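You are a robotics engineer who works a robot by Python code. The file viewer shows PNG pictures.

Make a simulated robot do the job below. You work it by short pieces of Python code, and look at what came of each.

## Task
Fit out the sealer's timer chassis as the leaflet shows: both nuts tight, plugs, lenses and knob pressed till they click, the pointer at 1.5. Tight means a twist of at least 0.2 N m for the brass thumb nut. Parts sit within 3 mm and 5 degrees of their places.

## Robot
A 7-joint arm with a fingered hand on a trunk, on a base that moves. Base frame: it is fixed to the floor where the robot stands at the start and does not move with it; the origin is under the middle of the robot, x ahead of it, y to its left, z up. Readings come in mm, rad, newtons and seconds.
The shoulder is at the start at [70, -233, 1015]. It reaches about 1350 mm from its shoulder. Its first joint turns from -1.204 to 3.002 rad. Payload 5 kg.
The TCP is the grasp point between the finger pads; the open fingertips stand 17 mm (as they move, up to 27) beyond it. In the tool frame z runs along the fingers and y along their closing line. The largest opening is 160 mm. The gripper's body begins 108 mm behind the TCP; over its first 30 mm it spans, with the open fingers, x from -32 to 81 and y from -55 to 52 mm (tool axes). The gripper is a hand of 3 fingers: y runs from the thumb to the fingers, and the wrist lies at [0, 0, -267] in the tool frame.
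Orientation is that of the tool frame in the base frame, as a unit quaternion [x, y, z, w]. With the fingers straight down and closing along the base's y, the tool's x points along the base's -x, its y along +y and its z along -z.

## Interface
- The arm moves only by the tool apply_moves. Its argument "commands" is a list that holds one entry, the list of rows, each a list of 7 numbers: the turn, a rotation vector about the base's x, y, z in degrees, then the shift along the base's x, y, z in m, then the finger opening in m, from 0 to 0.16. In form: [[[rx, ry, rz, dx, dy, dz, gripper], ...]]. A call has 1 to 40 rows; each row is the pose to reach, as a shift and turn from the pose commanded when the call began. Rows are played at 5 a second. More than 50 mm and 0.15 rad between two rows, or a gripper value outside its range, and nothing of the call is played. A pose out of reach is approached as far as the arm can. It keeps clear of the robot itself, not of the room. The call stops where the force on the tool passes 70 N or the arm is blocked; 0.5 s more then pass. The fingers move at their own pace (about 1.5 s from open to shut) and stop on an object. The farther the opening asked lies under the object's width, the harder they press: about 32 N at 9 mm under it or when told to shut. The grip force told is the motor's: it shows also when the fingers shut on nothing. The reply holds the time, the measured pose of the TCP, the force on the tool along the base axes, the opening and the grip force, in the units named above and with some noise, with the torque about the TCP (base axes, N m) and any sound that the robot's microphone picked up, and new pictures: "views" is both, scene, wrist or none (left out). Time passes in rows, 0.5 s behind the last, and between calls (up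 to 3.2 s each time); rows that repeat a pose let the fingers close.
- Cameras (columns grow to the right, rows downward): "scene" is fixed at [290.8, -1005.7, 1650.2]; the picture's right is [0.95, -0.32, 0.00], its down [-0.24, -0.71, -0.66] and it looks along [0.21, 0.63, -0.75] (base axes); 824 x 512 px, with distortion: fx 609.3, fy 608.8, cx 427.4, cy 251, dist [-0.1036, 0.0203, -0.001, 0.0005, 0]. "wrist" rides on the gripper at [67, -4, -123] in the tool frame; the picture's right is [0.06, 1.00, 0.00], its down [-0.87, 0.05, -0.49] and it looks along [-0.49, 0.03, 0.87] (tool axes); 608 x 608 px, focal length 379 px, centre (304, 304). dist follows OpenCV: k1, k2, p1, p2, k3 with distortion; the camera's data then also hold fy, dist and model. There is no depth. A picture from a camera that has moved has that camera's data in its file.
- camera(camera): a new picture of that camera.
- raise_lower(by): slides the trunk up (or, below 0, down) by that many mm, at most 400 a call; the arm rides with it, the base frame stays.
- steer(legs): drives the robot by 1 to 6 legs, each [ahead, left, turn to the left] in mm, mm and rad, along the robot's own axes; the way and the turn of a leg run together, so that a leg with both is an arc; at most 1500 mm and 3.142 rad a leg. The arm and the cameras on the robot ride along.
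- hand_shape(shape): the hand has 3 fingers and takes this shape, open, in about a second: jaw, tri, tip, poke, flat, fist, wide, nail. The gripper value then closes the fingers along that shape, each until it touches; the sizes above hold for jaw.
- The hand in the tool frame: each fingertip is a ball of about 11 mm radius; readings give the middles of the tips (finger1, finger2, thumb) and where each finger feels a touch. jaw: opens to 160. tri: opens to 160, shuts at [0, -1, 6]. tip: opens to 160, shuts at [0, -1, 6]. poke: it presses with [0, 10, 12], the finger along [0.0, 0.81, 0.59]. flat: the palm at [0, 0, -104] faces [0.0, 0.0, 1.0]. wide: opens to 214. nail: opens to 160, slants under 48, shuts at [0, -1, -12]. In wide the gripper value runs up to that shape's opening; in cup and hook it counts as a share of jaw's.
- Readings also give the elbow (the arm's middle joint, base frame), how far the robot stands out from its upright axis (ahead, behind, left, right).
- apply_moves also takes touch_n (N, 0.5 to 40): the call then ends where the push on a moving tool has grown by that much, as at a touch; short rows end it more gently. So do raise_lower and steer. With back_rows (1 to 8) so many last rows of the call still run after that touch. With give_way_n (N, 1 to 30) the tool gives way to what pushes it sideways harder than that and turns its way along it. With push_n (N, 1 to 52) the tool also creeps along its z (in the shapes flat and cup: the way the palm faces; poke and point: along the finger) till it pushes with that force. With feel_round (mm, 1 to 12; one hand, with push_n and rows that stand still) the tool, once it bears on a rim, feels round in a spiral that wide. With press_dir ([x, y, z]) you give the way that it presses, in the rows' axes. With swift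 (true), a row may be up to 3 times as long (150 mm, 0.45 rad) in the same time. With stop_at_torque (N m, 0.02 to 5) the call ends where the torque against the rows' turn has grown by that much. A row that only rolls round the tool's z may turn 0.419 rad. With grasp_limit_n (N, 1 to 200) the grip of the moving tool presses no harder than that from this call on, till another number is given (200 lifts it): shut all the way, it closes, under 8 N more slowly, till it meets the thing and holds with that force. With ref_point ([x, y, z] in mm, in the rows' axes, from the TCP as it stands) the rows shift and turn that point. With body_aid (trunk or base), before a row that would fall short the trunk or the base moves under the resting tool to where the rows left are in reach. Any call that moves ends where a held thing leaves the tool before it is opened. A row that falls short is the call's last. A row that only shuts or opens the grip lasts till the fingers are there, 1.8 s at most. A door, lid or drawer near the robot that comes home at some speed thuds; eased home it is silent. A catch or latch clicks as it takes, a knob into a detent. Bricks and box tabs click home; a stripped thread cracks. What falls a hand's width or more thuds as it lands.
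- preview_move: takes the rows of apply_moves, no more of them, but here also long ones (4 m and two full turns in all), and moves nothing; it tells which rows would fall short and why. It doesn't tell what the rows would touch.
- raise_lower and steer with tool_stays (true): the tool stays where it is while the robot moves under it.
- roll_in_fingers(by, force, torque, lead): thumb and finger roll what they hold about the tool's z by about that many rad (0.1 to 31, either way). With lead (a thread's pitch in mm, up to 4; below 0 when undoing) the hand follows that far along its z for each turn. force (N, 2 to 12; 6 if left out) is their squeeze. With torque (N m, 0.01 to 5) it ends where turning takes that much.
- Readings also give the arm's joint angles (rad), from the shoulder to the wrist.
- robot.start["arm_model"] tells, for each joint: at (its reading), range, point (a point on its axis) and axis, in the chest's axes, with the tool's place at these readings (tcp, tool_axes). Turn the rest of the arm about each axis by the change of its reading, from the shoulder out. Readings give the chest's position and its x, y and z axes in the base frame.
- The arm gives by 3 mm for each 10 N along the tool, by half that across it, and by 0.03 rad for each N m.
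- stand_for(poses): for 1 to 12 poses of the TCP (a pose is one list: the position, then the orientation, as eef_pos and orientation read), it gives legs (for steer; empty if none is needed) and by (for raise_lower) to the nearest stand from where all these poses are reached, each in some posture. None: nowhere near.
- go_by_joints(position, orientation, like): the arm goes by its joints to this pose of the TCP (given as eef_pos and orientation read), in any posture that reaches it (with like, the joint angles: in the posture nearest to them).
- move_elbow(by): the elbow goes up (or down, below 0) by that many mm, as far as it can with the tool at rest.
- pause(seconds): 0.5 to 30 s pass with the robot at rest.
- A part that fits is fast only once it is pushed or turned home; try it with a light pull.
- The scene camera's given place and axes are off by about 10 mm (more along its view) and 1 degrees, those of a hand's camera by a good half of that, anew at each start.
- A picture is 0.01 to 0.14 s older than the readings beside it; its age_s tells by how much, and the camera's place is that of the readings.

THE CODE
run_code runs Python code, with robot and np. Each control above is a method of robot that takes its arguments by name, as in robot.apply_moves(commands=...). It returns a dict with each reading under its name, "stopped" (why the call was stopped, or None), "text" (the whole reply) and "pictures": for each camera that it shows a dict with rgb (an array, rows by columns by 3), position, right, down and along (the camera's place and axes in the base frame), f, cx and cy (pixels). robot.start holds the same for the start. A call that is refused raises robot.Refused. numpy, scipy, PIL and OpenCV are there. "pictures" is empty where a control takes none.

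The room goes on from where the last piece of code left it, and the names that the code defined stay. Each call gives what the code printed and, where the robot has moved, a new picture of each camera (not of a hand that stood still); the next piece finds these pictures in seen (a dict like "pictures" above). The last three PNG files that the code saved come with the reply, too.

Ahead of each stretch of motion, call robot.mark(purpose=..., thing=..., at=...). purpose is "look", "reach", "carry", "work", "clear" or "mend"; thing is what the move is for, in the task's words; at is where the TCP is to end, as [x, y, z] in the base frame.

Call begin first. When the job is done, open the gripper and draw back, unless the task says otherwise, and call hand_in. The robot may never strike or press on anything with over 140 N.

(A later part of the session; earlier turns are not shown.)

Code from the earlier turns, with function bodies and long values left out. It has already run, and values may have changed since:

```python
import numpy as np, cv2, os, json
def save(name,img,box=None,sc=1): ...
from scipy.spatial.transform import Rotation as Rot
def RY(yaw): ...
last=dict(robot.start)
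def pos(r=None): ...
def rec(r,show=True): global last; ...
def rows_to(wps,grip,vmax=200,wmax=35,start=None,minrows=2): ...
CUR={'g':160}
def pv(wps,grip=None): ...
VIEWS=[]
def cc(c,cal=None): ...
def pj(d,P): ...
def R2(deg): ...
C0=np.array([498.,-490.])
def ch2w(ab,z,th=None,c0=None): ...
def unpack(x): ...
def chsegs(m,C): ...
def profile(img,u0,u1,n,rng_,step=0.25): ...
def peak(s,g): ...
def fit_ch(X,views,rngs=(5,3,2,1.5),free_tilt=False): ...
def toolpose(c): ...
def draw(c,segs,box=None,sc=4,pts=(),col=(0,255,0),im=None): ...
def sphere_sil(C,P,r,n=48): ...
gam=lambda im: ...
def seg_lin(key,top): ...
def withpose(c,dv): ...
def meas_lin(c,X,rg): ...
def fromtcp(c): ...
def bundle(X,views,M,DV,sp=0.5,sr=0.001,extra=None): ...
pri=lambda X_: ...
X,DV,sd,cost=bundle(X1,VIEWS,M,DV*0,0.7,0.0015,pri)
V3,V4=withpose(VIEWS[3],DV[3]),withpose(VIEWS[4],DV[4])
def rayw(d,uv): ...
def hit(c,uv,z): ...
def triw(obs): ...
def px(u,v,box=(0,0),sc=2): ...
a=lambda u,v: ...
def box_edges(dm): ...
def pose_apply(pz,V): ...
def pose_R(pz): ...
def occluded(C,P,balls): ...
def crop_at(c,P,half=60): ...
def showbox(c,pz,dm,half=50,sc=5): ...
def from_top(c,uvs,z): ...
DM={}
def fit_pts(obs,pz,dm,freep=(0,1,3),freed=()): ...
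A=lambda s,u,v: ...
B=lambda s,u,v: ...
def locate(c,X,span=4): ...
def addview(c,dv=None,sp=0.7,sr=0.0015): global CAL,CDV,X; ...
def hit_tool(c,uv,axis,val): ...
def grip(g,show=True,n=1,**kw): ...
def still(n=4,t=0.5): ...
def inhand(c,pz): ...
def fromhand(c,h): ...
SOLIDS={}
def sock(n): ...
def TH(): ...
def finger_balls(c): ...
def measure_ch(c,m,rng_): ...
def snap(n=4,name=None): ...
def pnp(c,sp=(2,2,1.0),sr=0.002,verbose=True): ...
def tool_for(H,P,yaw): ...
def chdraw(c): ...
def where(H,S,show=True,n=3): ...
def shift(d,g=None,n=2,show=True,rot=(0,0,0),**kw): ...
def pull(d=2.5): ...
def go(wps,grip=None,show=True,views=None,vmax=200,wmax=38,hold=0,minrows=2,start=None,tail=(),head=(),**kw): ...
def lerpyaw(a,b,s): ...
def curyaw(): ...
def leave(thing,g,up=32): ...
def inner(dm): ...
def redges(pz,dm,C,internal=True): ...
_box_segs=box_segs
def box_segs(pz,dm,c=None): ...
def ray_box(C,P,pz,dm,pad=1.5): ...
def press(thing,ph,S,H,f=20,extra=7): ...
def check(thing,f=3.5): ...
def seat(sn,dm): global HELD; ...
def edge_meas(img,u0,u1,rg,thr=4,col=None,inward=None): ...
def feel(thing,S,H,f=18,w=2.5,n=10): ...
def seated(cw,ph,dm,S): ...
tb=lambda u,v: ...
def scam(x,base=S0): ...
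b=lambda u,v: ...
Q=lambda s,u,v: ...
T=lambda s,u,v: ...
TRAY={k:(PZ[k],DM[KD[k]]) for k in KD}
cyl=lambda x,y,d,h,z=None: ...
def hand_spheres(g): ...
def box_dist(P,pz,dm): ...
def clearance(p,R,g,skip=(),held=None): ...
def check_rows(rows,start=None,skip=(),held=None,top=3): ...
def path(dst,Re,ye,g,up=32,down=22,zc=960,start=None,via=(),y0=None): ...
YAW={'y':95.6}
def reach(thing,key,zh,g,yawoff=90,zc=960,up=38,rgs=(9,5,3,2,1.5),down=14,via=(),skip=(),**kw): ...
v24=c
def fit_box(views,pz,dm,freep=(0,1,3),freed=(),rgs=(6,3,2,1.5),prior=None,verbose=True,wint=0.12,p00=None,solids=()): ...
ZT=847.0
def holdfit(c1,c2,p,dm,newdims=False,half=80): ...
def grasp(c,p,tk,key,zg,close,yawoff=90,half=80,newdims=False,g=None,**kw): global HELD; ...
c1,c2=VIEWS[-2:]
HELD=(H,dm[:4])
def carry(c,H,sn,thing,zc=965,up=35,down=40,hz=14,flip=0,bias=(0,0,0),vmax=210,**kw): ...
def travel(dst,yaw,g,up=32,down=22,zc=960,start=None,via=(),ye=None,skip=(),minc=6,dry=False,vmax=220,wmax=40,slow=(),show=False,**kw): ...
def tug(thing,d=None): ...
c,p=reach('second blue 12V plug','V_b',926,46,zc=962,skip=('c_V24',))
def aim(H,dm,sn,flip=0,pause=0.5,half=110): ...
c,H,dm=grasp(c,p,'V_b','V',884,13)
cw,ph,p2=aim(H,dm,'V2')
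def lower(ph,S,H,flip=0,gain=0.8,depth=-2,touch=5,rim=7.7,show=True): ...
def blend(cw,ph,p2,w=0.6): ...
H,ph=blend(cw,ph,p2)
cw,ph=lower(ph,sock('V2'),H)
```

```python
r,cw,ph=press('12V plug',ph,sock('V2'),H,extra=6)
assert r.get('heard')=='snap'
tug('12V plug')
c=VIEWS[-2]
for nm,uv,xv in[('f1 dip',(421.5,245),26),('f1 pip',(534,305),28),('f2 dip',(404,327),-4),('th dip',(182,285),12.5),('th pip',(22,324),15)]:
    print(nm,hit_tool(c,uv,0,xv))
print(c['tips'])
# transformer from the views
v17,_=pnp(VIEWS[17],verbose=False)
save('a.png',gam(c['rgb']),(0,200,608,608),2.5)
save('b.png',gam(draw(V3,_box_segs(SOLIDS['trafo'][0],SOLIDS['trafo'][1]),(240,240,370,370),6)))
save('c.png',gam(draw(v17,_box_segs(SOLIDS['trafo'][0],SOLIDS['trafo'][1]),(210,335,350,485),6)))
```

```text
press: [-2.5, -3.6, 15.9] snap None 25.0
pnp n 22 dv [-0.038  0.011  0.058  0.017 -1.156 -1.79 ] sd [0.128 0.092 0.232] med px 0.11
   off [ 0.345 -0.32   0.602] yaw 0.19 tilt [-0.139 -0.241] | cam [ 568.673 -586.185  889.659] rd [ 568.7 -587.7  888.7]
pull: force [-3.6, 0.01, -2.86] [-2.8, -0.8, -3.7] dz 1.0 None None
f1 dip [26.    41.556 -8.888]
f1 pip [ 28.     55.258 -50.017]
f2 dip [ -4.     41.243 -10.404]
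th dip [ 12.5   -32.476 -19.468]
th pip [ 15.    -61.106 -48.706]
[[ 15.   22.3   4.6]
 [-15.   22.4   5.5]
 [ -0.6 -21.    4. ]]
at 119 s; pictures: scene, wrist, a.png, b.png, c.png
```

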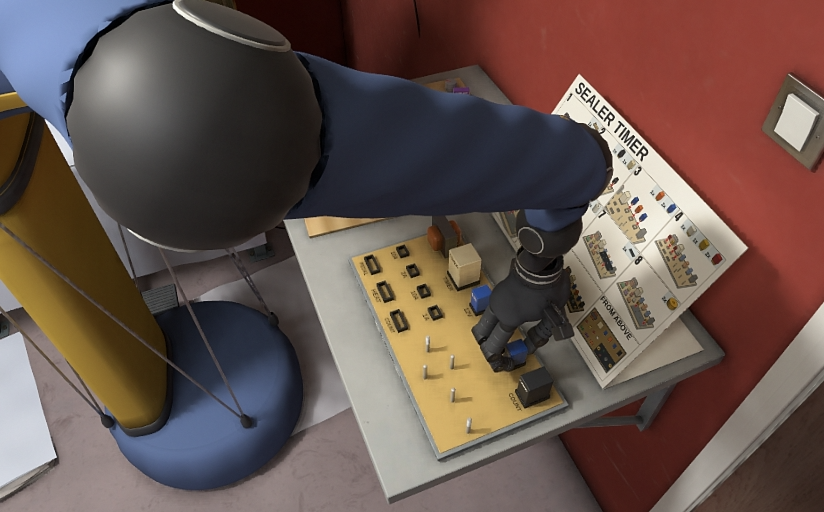

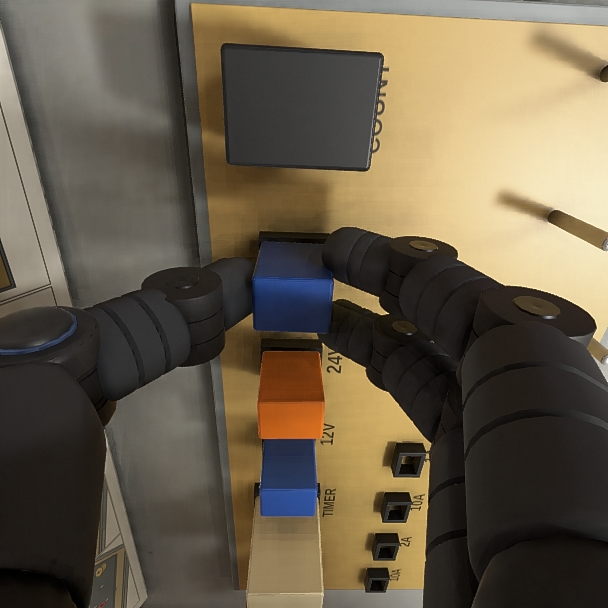

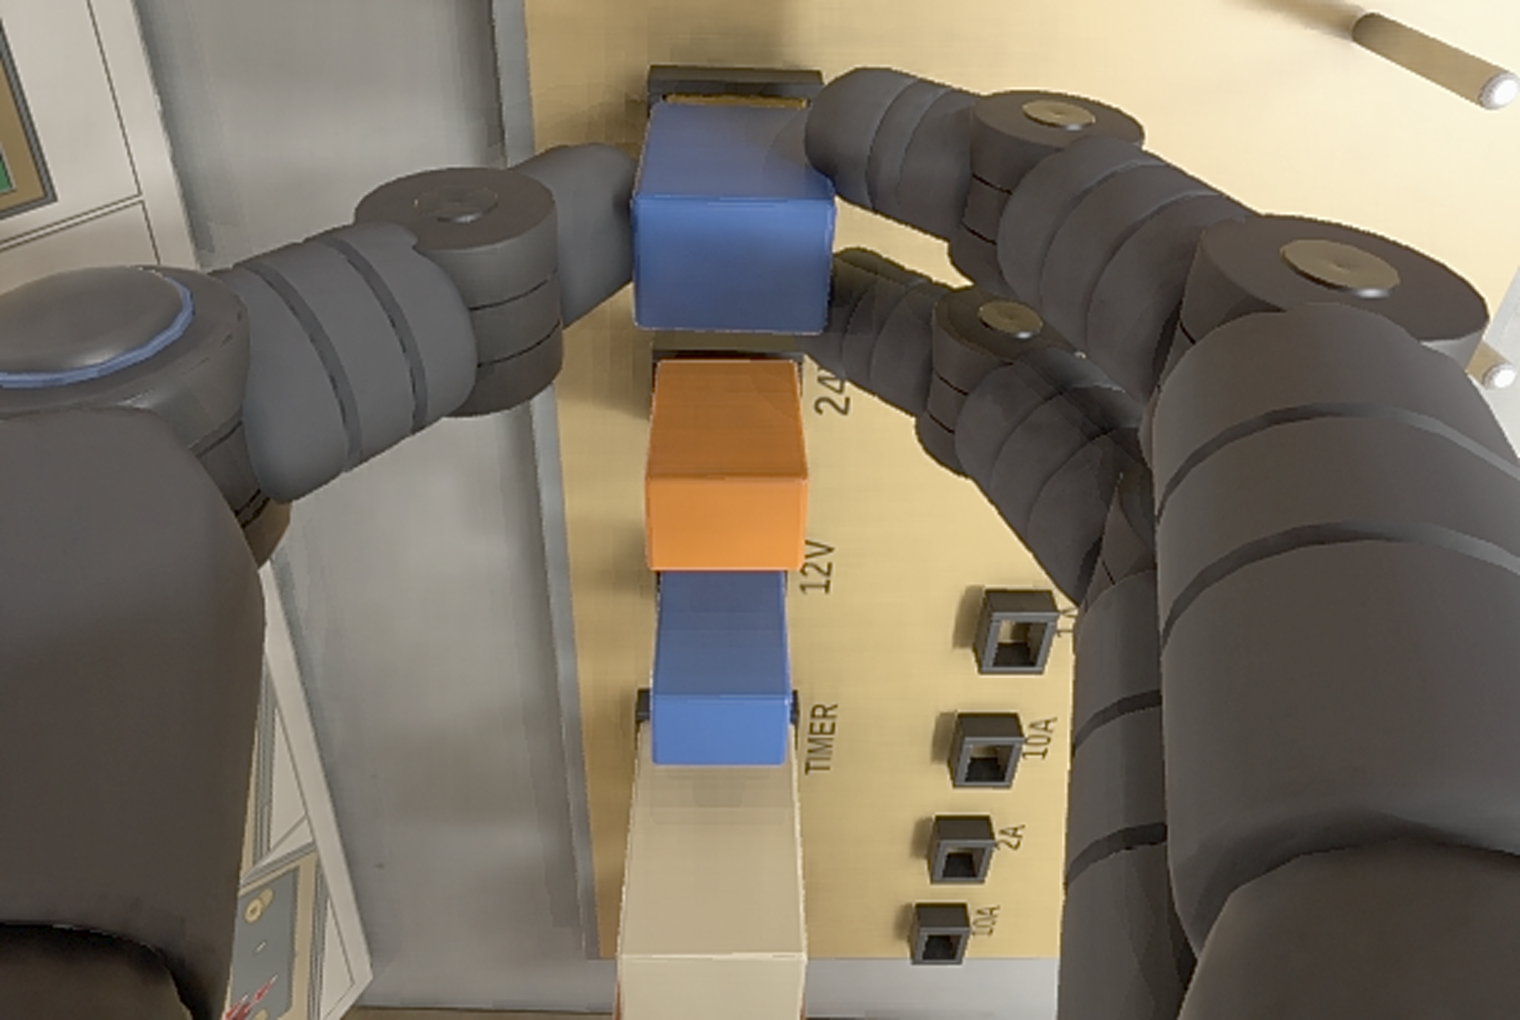

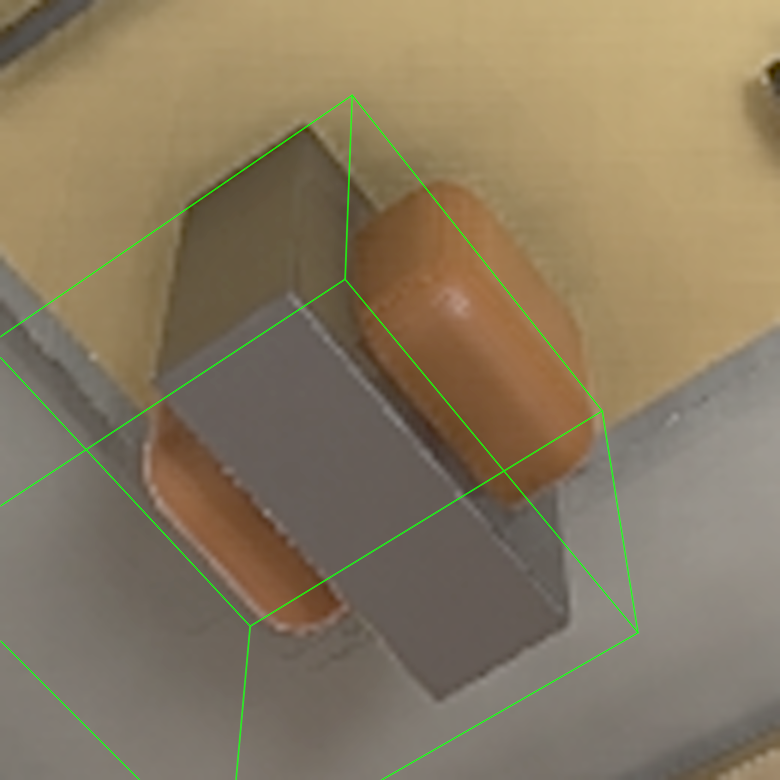

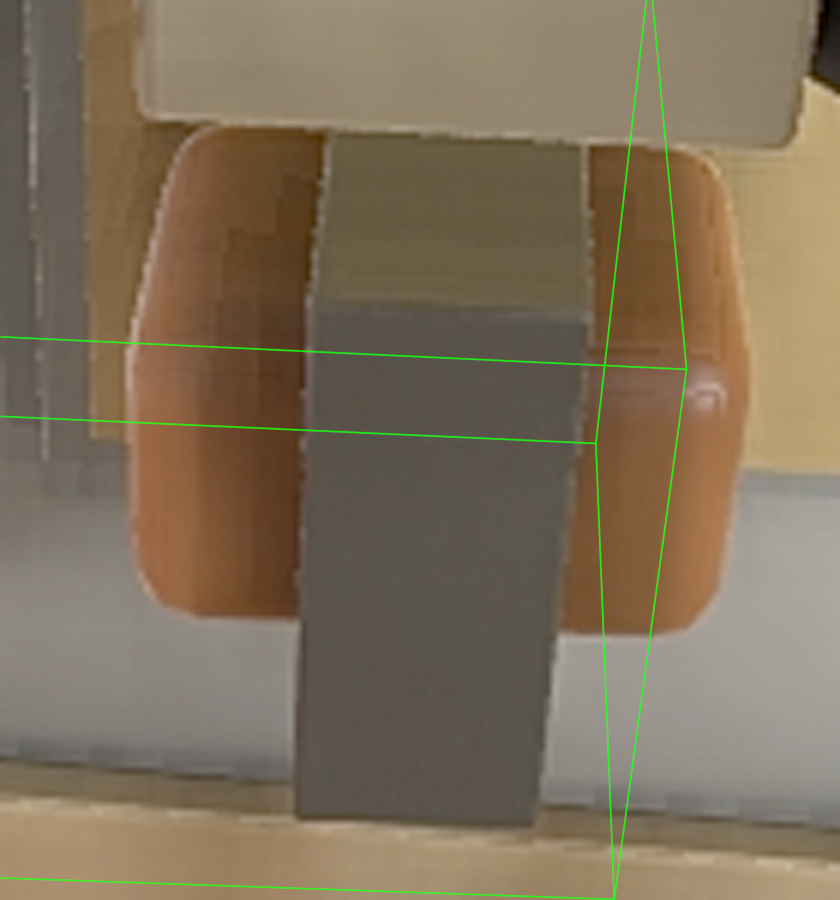

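```python
seat('V2',DM['V'])
t6=lambda u,v:px(u,v,(240,240),6);t7=lambda u,v:px(u,v,(210,335),6)
toch=lambda P:np.r_[(np.array(P)[:2]-C0)@R2(TH()),P[2]-X[7]]
for a_,b_ in[((292,294),(590,317)),((155,383),(308,303)),((568,622),(537,826)),((440,700),(296,818))]:
    P,e=triw([(V3,t6(*a_)),(v17,t7(*b_))]);print(toch(P),np.abs(e).max().round(2))
print(toch(hit(v17,t7(752,380),X[7]+42)),toch(hit(v17,t7(128,360),X[7]+42)))
SOLIDS['trafo']=(np.r_[R2(TH())@[64,163]+C0,X[7],TH(),0,0],np.array([21,62,0,54.]))
SOLIDS['coil']=(np.r_[R2(TH())@[64,163]+C0,X[7],TH(),0,0],np.array([50,40,0,44.]))
def hand_spheres(g):
    t=g/2+11;out=[]
    for x,sg,r in((15,1,11),(-15,1,11),(0,-1,12)):
        tip=np.array([x,sg*t,6. if sg>0 else 4.5]);dip=np.array([x,sg*(t+min(19 if sg>0 else 12,(86-t)*0.4)),-10. if sg>0 else -17]);pip=np.array([x,sg*((47+0.42*t) if sg>0 else (53+.35*t)),-50.]);base=np.array([x,sg*42,-100.])
        for a,b,r0,r1 in((tip,dip,r,12.5),(dip,pip,12.5,14.5),(pip,base,15,16)):
            for s in np.linspace(0,1,6): out.append(np.r_[a+(b-a)*s,r0+(r1-r0)*s])
    out+=[[0,25,-135,42],[0,-25,-135,42],[0,0,-180,55],[0,0,-267,65],[0,0,-340,70],[76,-4,-135,25],[-45,0,-165,25]]
    return np.array(out,float)
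def top(d,n=2): return [(k,round(float(v),1)) for k,v in sorted(d.items(),key=lambda kv:kv[1])[:n]]
for sn in('F1','F2','F3','F4'):
    for yw,g in((90,20),(-90,20),(0,24),(180,24)): print(sn,yw,top(clearance(sock(sn)+[0,0,25.5],RY(TH()+yw),g)))
for k in('1A','2A','10A_a','10A_b','HEAT','PEDAL','PC'):
    p=TRAY[k][0]
    print(k,p[[0,1,3]].round(0),[(int(p[3]+o),top(clearance(np.r_[p[:2],ZT+25],RY(p[3]+o),28 if o%180 else 32,('t_'+k,)),1)[0]) for o in((90,-90,0,180) if k[0]=='1' else (90,-90))])
```

```text
[ 51.273 130.338  51.875] 0.42
[ 72.766 130.894  50.814] 0.17
[ 51.047 188.471  52.672] 0.28
[ 72.319 189.981  51.393] 0.09
[ 35.893 144.644  42.   ] [ 88.137 145.76   42.   ]
F1 90 [('c_coil', 0.6), ('c_trafo', 4.4)]
F1 -90 [('c_coil', -4.7), ('c_trafo', 3.6)]
F1 0 [('c_coil', 27.4), ('c_trafo', 39.8)]
F1 180 [('c_coil', 24.8), ('c_TIMER', 30.4)]
F2 90 [('c_trafo', 6.0), ('c_coil', 10.2)]
F2 -90 [('c_coil', -3.8), ('c_TIMER', -0.8)]
F2 0 [('c_coil', 23.4), ('c_trafo', 37.4)]
F2 180 [('c_TIMER', 25.4), ('c_coil', 38.7)]
F3 90 [('c_TIMER', -8.8), ('c_trafo', 45.0)]
F3 -90 [('c_TIMER', -8.9), ('c_V1', 29.9)]
F3 0 [('c_TIMER', 28.3), ('c_coil', 28.6)]
F3 180 [('c_TIMER', 28.5), ('c_V1', 33.2)]
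F4 90 [('c_V1', 8.1), ('c_TIMER', 15.7)]
F4 -90 [('c_TIMER', 1.0), ('c_V1', 2.6)]
F4 0 [('c_TIMER', 25.5), ('p_s1', 29.6)]
F4 180 [('p_s1', 13.9), ('c_V1', 33.6)]
1A [672. -69.  52.] [(142, ('t_2A', 10.0)), (-37, ('t_sp1', 7.6)), (52, ('t_2A', -3.8)), (232, ('t_2A', -11.6))]
2A [ 699. -107.   62.] [(151, ('t_PEDAL', 8.0)), (-28, ('t_1A', 4.4))]
10A_a [472. -80.  83.] [(172, ('t_PC', 1.6)), (-7, ('t_PC', -11.6)), (82, ('t_PC', 11.1)), (262, ('t_PC', -2.6))]
10A_b [724.  65.  91.] [(180, ('t_HEAT', -11.0)), (0, ('t_HEAT', -11.6)), (90, ('t_sp2', -10.6)), (270, ('t_HEAT', -7.3))]
HEAT [744.  97.  73.] [(162, ('t_10A_b', -11.9)), (-17, ('t_10A_b', -11.6))]
PEDAL [ 723. -161.  128.] [(217, ('t_2A', 6.4)), (37, ('t_2A', -4.8))]
PC [496. -42. 185.] [(274, ('t_panel', 8.7)), (94, ('t_panel', -0.9))]
at 119 s; pictures: none, as the robot has not moved
```

```python
SOLIDS['trafo']=(np.r_[R2(TH())@[62,160]+C0,X[7],TH(),0,0],np.array([22,60,0,52.]))
SOLIDS['coil']=(np.r_[R2(TH())@[62,160]+C0,X[7],TH(),0,0],np.array([50,40,0,43.]))
vB=[v for v in VIEWS if abs(v['tp'][0]-399)<4 and v['tp'][2]>915][0]
for k,obs in dict(sp1=[(V3,px(426,917,(225,365),5)),(v24,(350.5,462)),(vB,(125,568))],sp2=[(V3,px(789,1052,(225,365),5)),(vB,(258.5,587))]).items():
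    print(k,triw(obs),[hit(c_,u,867) for c_,u in obs])
TRAY['sp1']=cyl(738,-5,15,20);TRAY['sp2']=cyl(686,106,15,20);TRAY['knob']=cyl(733,140,25,21)
DM['Fw']=np.array([20,14,7.5,28.3,1.0])
for k in('10A_a','10A_b'): TRAY[k]=(TRAY[k][0]-[0,0,0,90,0,0],DM['Fw'])
leave('second blue 12V plug',44)
c,p=reach('red 10A fuse','10A_a',908,38,zc=958,skip=('c_V2',))
```

```text
sp1 (array([737.98 ,  -5.558, 867.473]), [array([-0.703, -0.507]), array([ 0.944, -1.585]), array([0.073, 2.047])]) [array([738.291,  -3.271, 867.   ]), array([739.779,  -3.985, 867.   ]), array([735.872,  -6.903, 867.   ])]
sp2 (array([685.884, 106.014, 867.618]), [array([-0.052, -0.844]), array([0.022, 1.27 ])]) [array([687.33 , 109.369, 867.   ]), array([685.162, 105.376, 867.   ])]
16 rows [('t_10A_a', 22.2), ('c_V24', 22.4), ('c_COUNT', 23.5)] every row is in reach
[1.436, 0.449, -2.007, 2.087, -1.187, -0.346, 0.096] 37.4
pose [472.18 -78.94 847.5   -7.28   0.     0.  ] dims  n 14 med 0.21 sd [0.07 0.08 0.7 ]
at 125 s; pictures: scene, wrist, a.png
```

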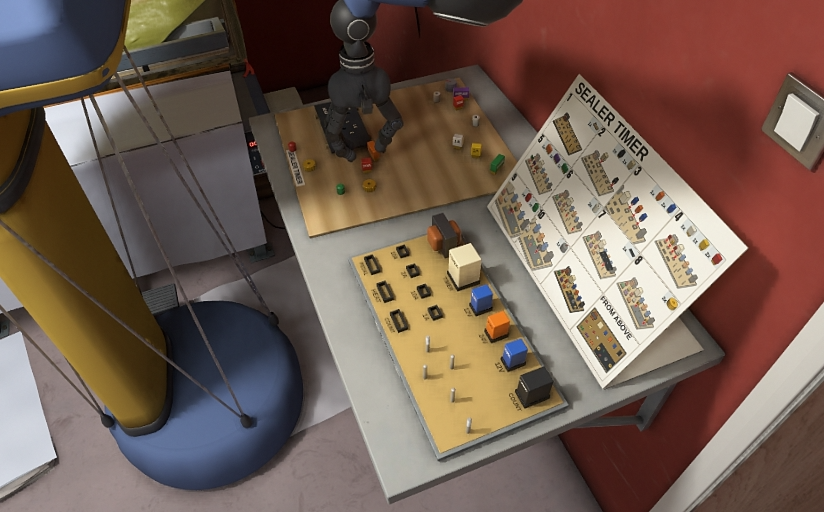

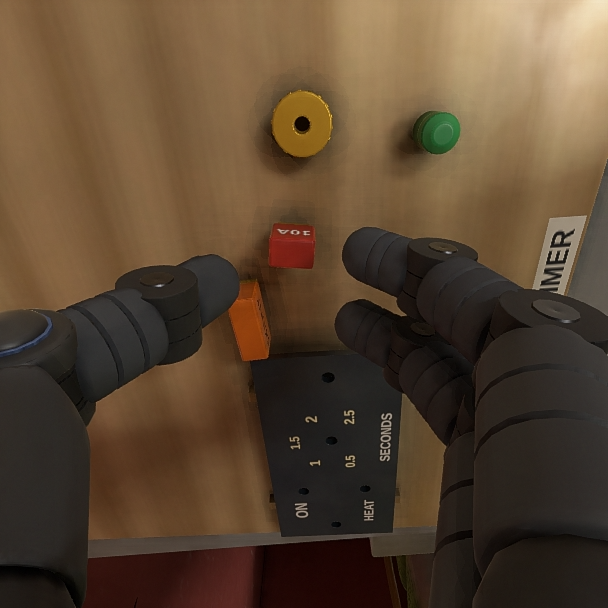

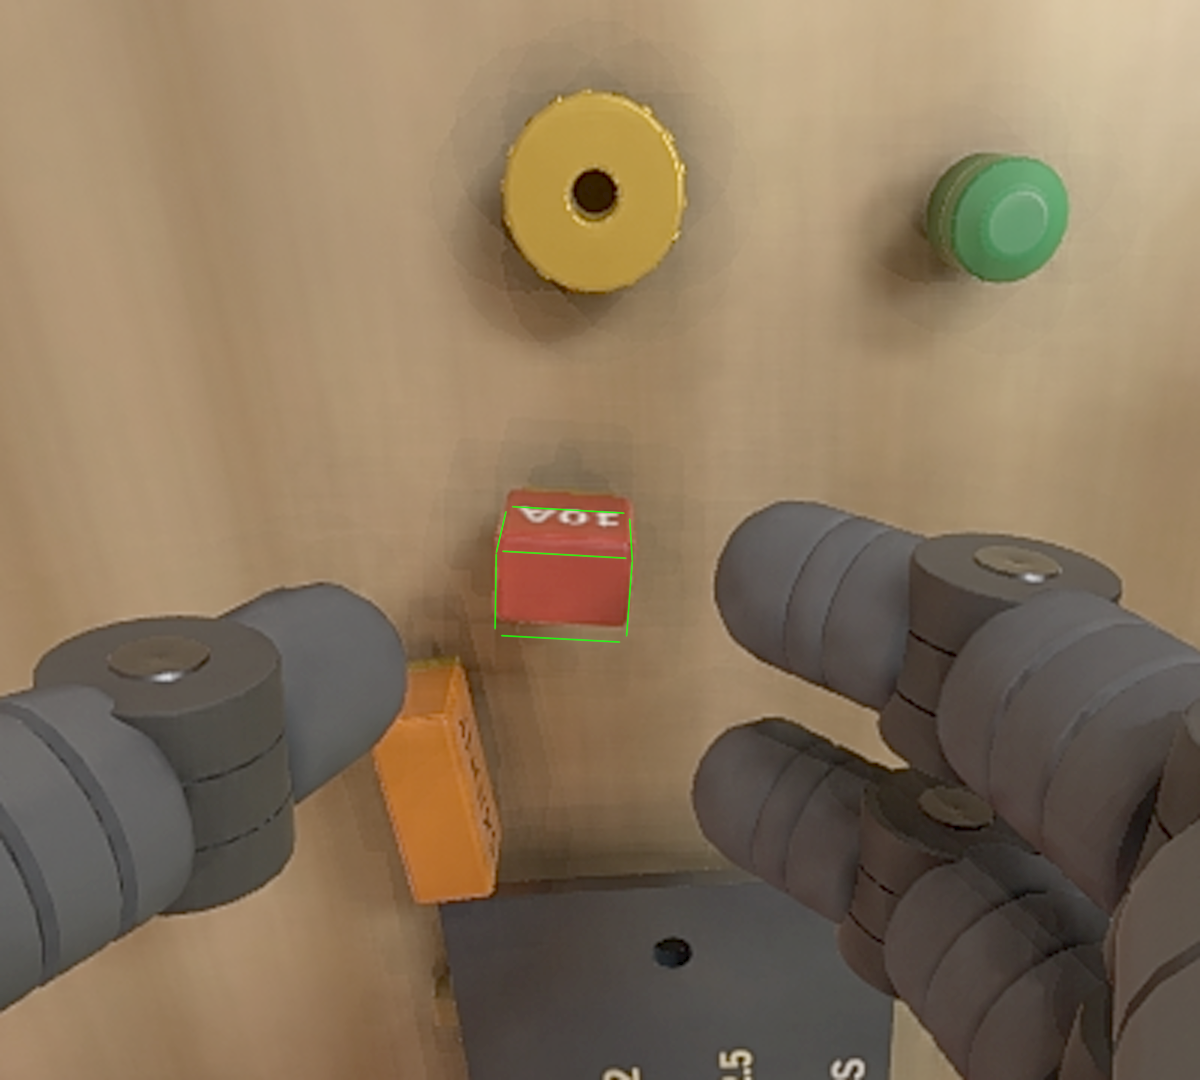

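```python
def blob(c,uv,thr=0.075,half=45):
    im=cv2.GaussianBlur(c['rgb'].astype(np.float32),(0,0),0.8);ch=im/(im.sum(2,keepdims=True)+15);u,v=int(round(uv[0])),int(round(uv[1]))
    ref=np.median(ch[v-2:v+3,u-2:u+3].reshape(-1,3),0);mk=(np.linalg.norm(ch-ref,axis=2)<thr)&(im.sum(2)>0.45*im[v,u].sum())
    w=np.zeros_like(mk);w[max(v-half,0):v+half,max(u-half,0):u+half]=True
    mk=cv2.morphologyEx((mk&w).astype(np.uint8),cv2.MORPH_OPEN,np.ones((3,3),np.uint8));n,lab=cv2.connectedComponents(mk)
    ys,xs=np.nonzero(lab==lab[v,u]);assert lab[v,u]>0
    return cv2.convexHull(np.c_[xs,ys].astype(np.float32))
def cen(h): m_=cv2.moments(h);return np.array([m_['m10'],m_['m01']])/m_['m00'],m_['m00']
def coarse(c,p,dm,thr=0.075):
    p=np.array(p,float);d=cc(c);h=blob(c,pj(d,p[:3]+[0,0,dm[3]])[0],thr);c0,a0=cen(h)
    for k in range(3):
        c1_,a1=cen(cv2.convexHull(pj(d,pose_apply(p,box_edges(dm[:4])[0])).astype(np.float32)));z=p[2]+dm[3]*.7
        p[:2]+=(hit(c,c0,z)-hit(c,c1_,z))[:2]
    print('coarse',p[:2].round(1),'area ratio',round(a0/a1,2));return p
def look(c,p,dm,thr=0.075):
    p,_=fit_box([c],coarse(c,p,dm,thr),dm,rgs=(3,2,1.5))
    save('a.png',gam(draw(c,box_segs(p,dm,c),(154,130,454,400),4)));return p
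p=look(c,p,DM['Fw'])
print(fit_box([c],p,DM['Fw'],freed=(0,1,3),rgs=(2,1.5)))
```

```text
coarse [472.4 -79.4] area ratio 0.71
pose [472.18 -78.94 847.5   -7.28   0.     0.  ] dims  n 14 med 0.22 sd [0.07 0.08 0.7 ]
pose [472.19 -79.22 847.5   -7.69   0.     0.  ] dims [20.23 13.42  7.5  24.73  1.    0.  ] n 20 med 0.13 sd [ 1.01  7.41  0.75  0.18 14.95  1.35]
(array([472.189, -79.218, 847.5  ,  -7.694,   0.   ,   0.   ]), array([20.232, 13.417,  7.5  , 24.733,  1.   ,  0.   ]))
at 125 s; pictures: a.png
```

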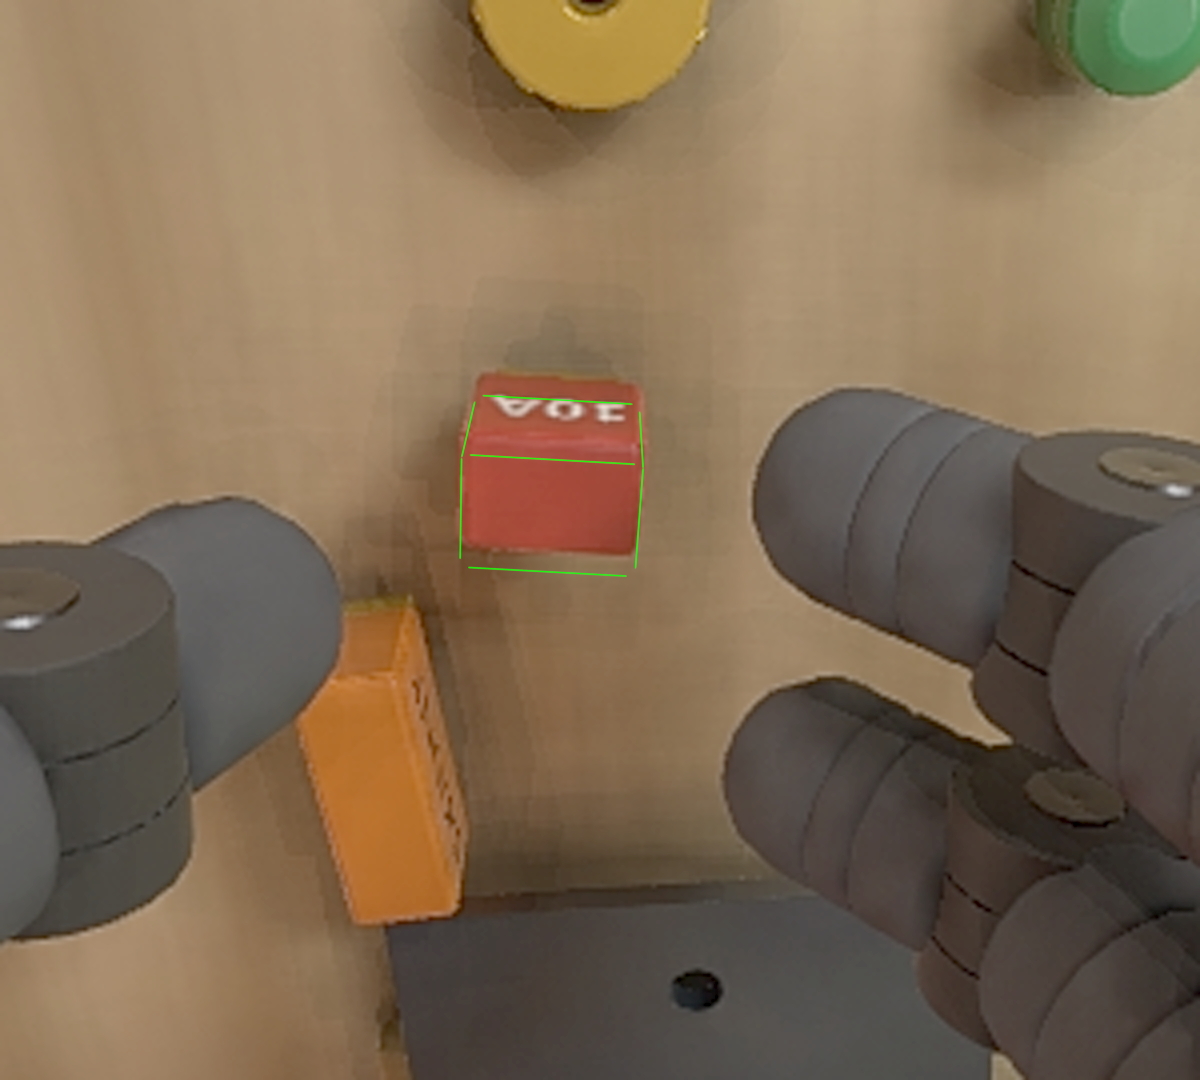

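```python
def blob(c,uv,thr=0.075,half=45,lo=0.45):
    im=cv2.GaussianBlur(c['rgb'].astype(np.float32),(0,0),0.6);ch=im/(im.sum(2,keepdims=True)+15);u,v=int(round(uv[0])),int(round(uv[1]))
    ref=np.median(ch[v-2:v+3,u-2:u+3].reshape(-1,3),0);mk=(np.linalg.norm(ch-ref,axis=2)<thr)&(im.sum(2)>lo*im[v,u].sum())
    w=np.zeros_like(mk);w[max(v-half,0):v+half,max(u-half,0):u+half]=True
    mk=cv2.morphologyEx((mk&w).astype(np.uint8),cv2.MORPH_OPEN,np.ones((2,2),np.uint8));n,lab=cv2.connectedComponents(cv2.dilate(mk,np.ones((9,9),np.uint8)))
    ys,xs=np.nonzero((lab==lab[v,u])&(mk>0));assert lab[v,u]>0
    return cv2.convexHull(np.c_[xs-.5,ys-.5].astype(np.float32))
p=look(c,p,DM['Fw'],0.12)
q=fit_box([c],p,DM['Fw'],freed=(0,1,3),rgs=(2,1.5))
```

```text
coarse [471.8 -81.1] area ratio 0.95
pose [471.86 -81.62 847.5   -7.51   0.     0.  ] dims  n 23 med 0.19 sd [0.06 0.06 0.62]
pose [471.66 -82.53 847.5   -7.43   0.     0.  ] dims [19.28 12.33  7.5  32.56  1.    0.  ] n 25 med 0.06 sd [0.06 0.27 0.54 0.15 0.53 1.21]
at 125 s; pictures: a.png
```

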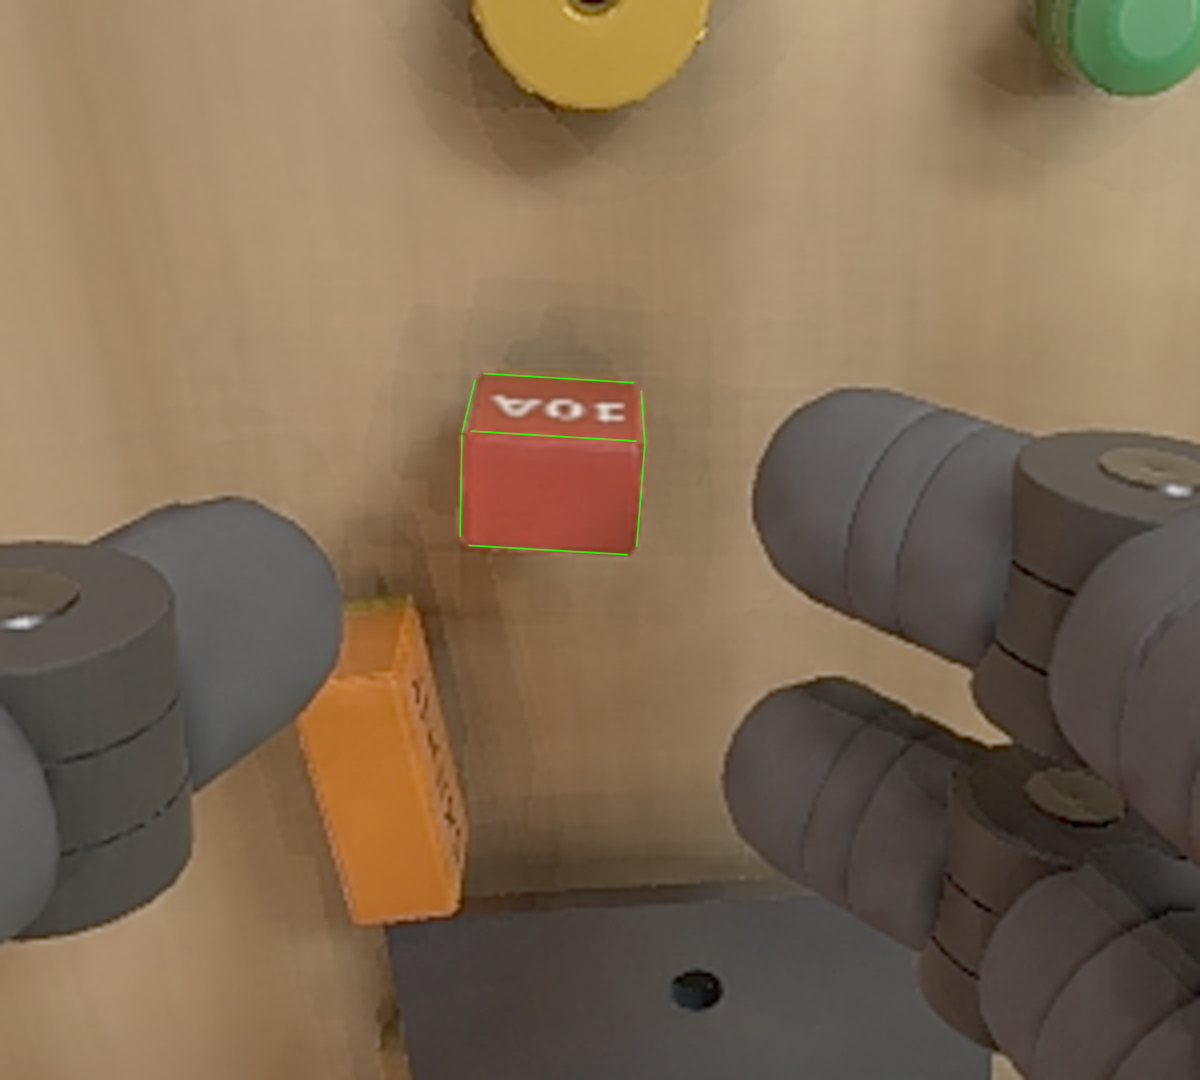

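```python
def descend(c,xy,yaw,zg,g=None,vmax=70):
    Rg=RY(yaw);st=toolpose(c);mid=(st[0][2]+zg)/2;YAW['y']=yaw
    rows=rows_to([((xy[0],xy[1],max(mid,st[0][2]-15)),Rg),((xy[0],xy[1],zg+3),Rg)],CUR['g'] if g is None else g,vmax,start=st)
    rw=list(rows[-1]);rw[5]-=0.003;rows+=[rw,rw]
    r=robot.apply_moves(commands=[rows]);CUR['g']=rw[6]*1000;rec(r,False)
    assert not r['stopped'] and 'touch' not in r,r['text']
    return snap()
c1=descend(c,(471.8,-82),p[3]+90,873.5,33)
p1,_=fit_box([c1],coarse(c1,p*[1,1,0,1,1,1]+[0,0,ZT,0,0,0],DM['Fw'],.12),DM['Fw'],rgs=(3,2))
p1,d1=fit_box([c1],p1,DM['Fw'],freed=(3,5),rgs=(2,1.5));print(inhand(c1,p1)[0])
print(fit_box([c1],p1,DM['Fw'],freed=(0,1,3),rgs=(2,1.5),verbose=False))
save('a.png',showbox(c1,p1,d1,80,6))
assert np.abs(inhand(c1,p1)[0][:2]).max()<2
r=grip(0,n=2,grasp_limit_n=6)
c2=snap();save('b.png',showbox(c2,p1,d1,80,6))
```

```text
coarse [471.7 -80.8] area ratio 1.0
pose [471.92 -81.2  847.    -8.72   0.     0.  ] dims  n 28 med 0.22 sd [0.05 0.06 0.51]
pose [471.82 -81.29 847.    -7.63   0.     0.  ] dims [20.   14.    7.5  28.89  1.    0.07] n 33 med 0.08 sd [0.05 0.09 0.45 0.28 0.06]
[-3.574 -1.053 28.903]
(array([471.85 , -81.222, 847.   ,  -7.681,   0.   ,   0.   ]), array([20.132, 14.309,  7.5  , 28.657,  1.   ,  0.   ]))
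Traceback (most recent call last):
  File "code74", line 14, in <module>
    assert np.abs(inhand(c1,p1)[0][:2]).max()<2
           ^^^^^^^^^^^^^^^^^^^^^^^^^^^^^^^^^^^^
AssertionError
at 126 s; pictures: scene, wrist, a.png
```

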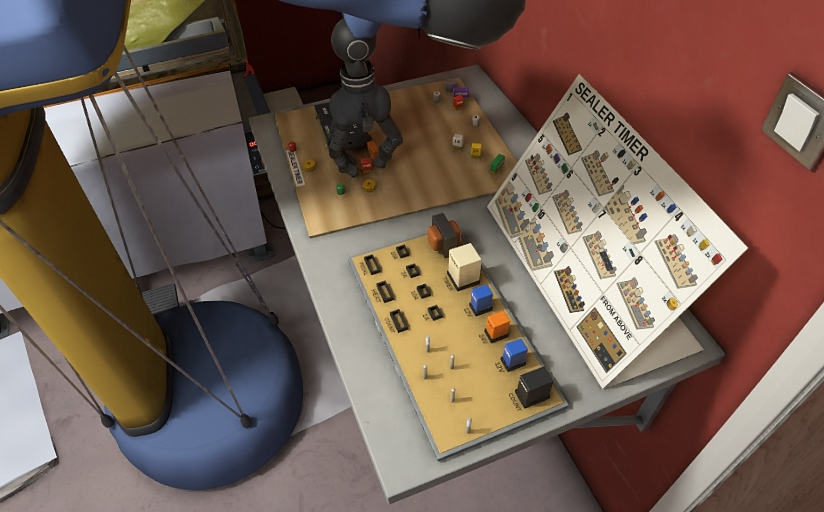

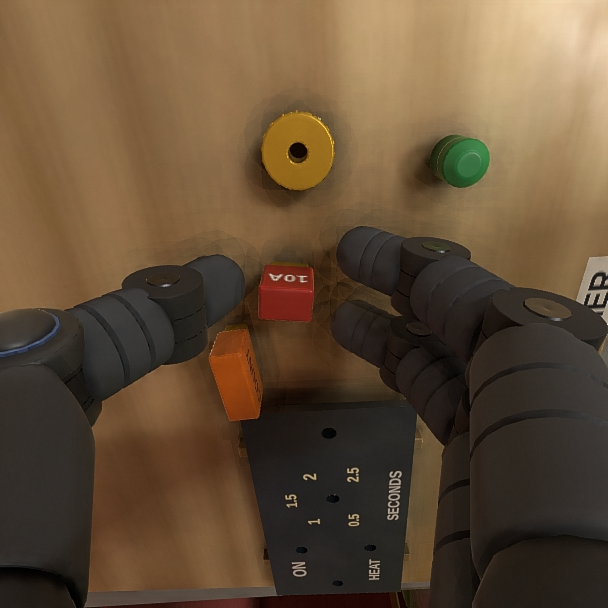

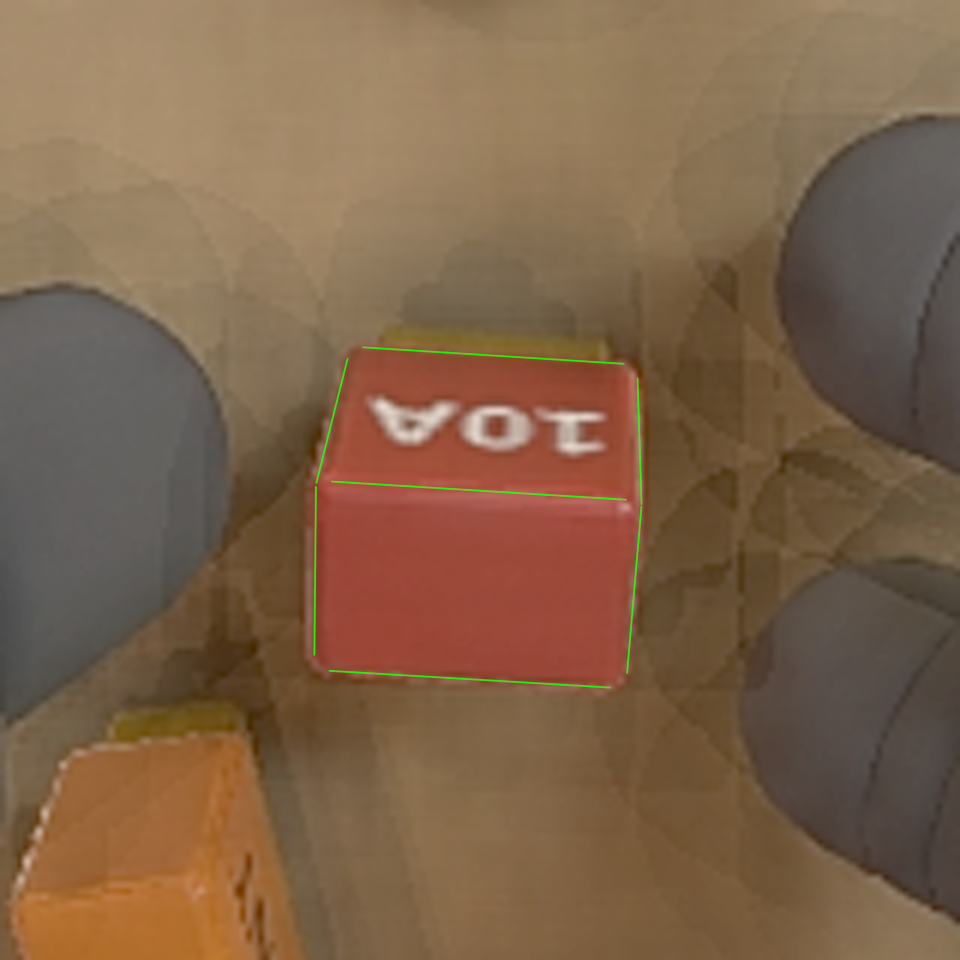

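```python
DM['Fw'][3]=DM['F'][3]=28.9
def centre(c,h,zwant,gain=0.85):
    d=toolpose(c)[1].apply([h[0]*gain,h[1]*gain,h[2]-zwant]);g=CUR['g']/1000
    r=robot.apply_moves(commands=[[[0,0,0,*[float(v) for v in d*s/1000],g] for s in(.35,.7,1,1)]]);rec(r,False);return snap()
c1=centre(c1,inhand(c1,p1)[0],26.3)
p1,d1,h1=holdfit(c1,None,p1,DM['Fw']);print(h1[0])
assert np.abs(h1[0][:2]).max()<2
r=grip(0,n=2,grasp_limit_n=6)
c2=snap();H,dm=holdfit(c1,c2,p1,DM['Fw'])
```

```text
pose [471.39 -79.4  847.    -7.37   0.     0.  ] dims [20.   14.    7.5  28.9   1.    0.03] n 33 med 0.07 sd [0.04 0.04 0.41 0.03]
[ 0.182 -0.416 25.93 ]
clock: 128.9 | eef_pos: [472.1, -79.5, 873.0] | contact_force: [0.4, -0.3, -0.1] | mean force: [-0.09, 0.03, 0.15] | torque: [0.03, -0.02, -0.01] | grip_width: 12.4 | grip_force: 4.8 | shape: tip | fingertips: [[14.9, 16.5, 6.7], [-14.4, 10.4, 5.6], [-0.3, -20.0, 3.7]] | touch: [[9.3, 10.4, 6.7], [-4.7, 9.6, 6.2], [0.7, -8.9, 3.7]] | joint angles: [1.388, 0.44, -2.028, 2.039, -1.162, -0.391, 0.058] | joints allow a turn about the tool's z of: [2.967, -3.142] | stops so far: 1 | yaw 82.71 tilt [ 0.065 -0.248]
pose [471.39 -79.4  847.    -7.37   0.     0.  ] dims [20.   14.    7.5  28.9   1.    0.03] n 33 med 0.07 sd [0.04 0.04 0.41 0.03]
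pose [470.32 -79.   848.15  -4.32   2.03  -0.02] dims  n 21 med 0.09 sd [0.29 0.18 0.45 0.66 0.46 0.61]
before [ 0.182 -0.416 25.93 ] after [ 0.125  0.798 24.865]
at 129 s; pictures: scene, wrist, b.png
```

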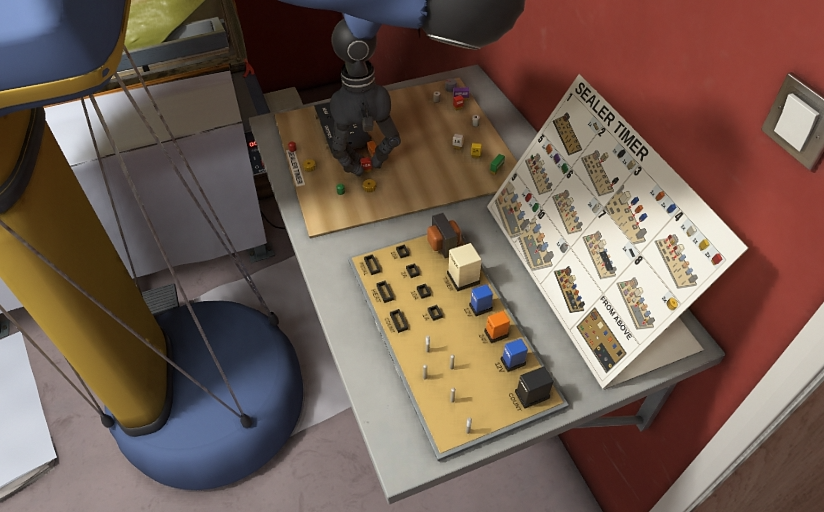

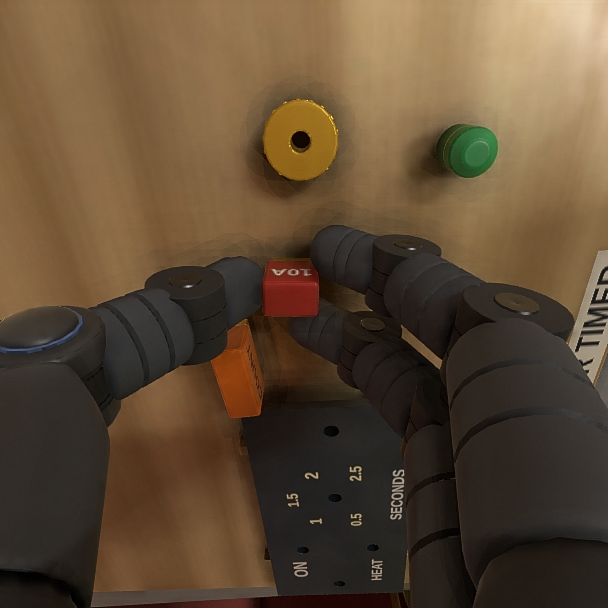

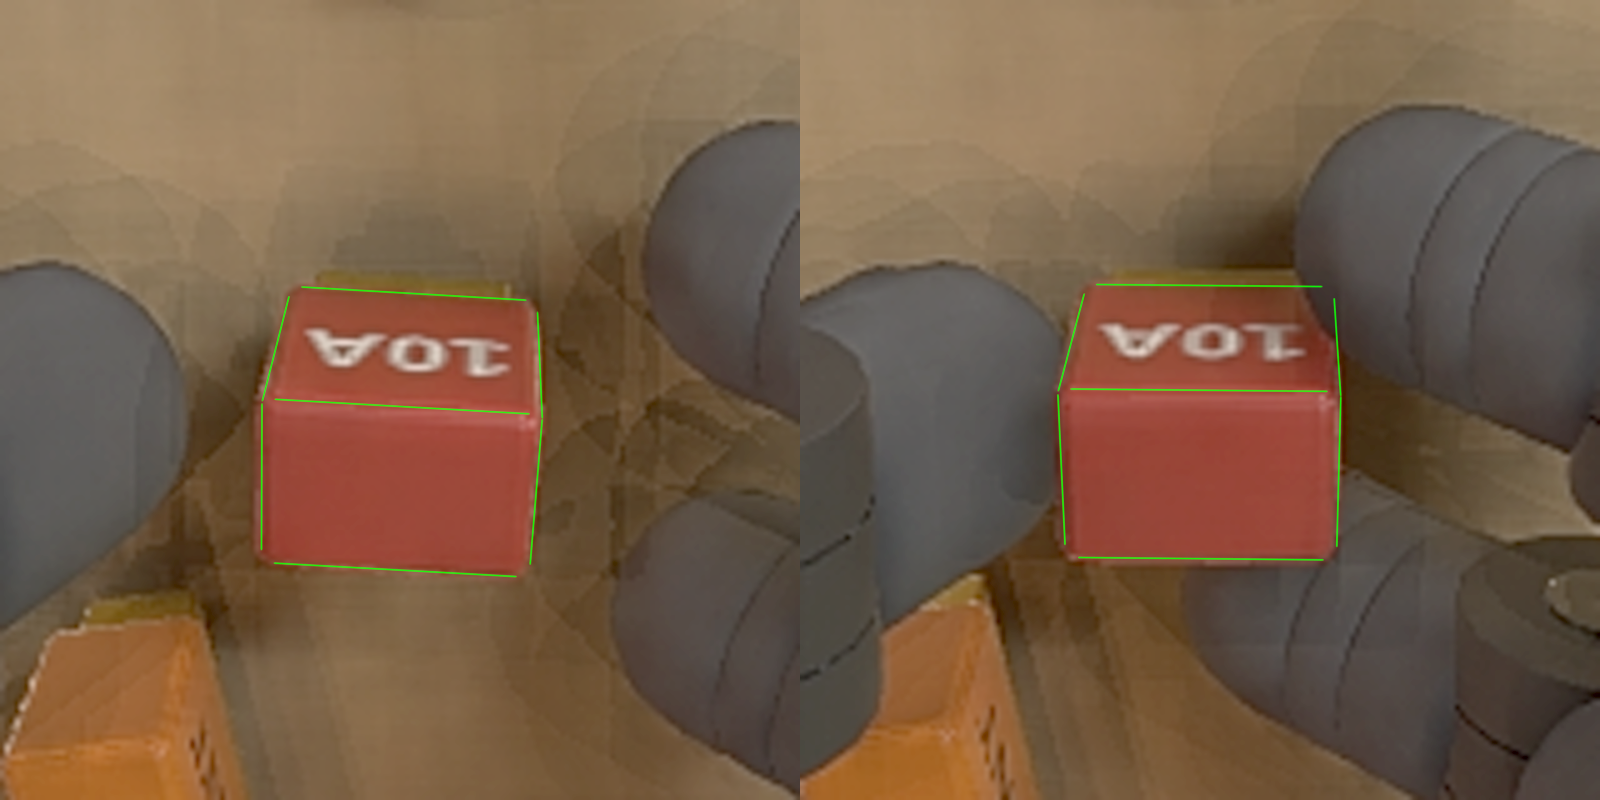

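```python
r=grip(0,n=3,grasp_limit_n=11)
c3=snap();p3,_=fit_box([c3],fromhand(c3,H),dm,freep=(0,1,2,3,4,5),rgs=(6,3,2,1.5),prior=[3,3,.6,5,2,2]);print(inhand(c3,p3)[0])
save('a.png',np.hstack([showbox(c2,fromhand(c2,H),dm,80,5),showbox(c3,p3,dm,80,5)]))
```

```text
clock: 129.6 | eef_pos: [472.1, -79.5, 873.0] | contact_force: [-0.1, -0.3, -0.2] | mean force: [0.34, 0.36, -0.37] | torque: [0.01, -0.01, 0.02] | grip_width: 11.3 | grip_force: 7.4 | shape: tip | fingertips: [[14.9, 16.5, 6.7], [-15.0, 7.4, 4.5], [-1.0, -17.6, 3.8]] | touch: [[9.9, 10.5, 6.0], [-5.3, 6.7, 4.0], [1.4, -7.6, 3.7]] | joint angles: [1.388, 0.44, -2.028, 2.039, -1.162, -0.391, 0.056] | joints allow a turn about the tool's z of: [2.967, -3.142] | stops so far: 1 | yaw 82.71 tilt [ 0.065 -0.248]
pose [469.77 -78.71 848.57  -2.63   1.64  -2.  ] dims  n 18 med 0.05 sd [0.32 0.2  0.5  0.79 0.58 0.67]
[-0.082  1.383 24.445]
at 130 s; pictures: scene, wrist, a.png
```

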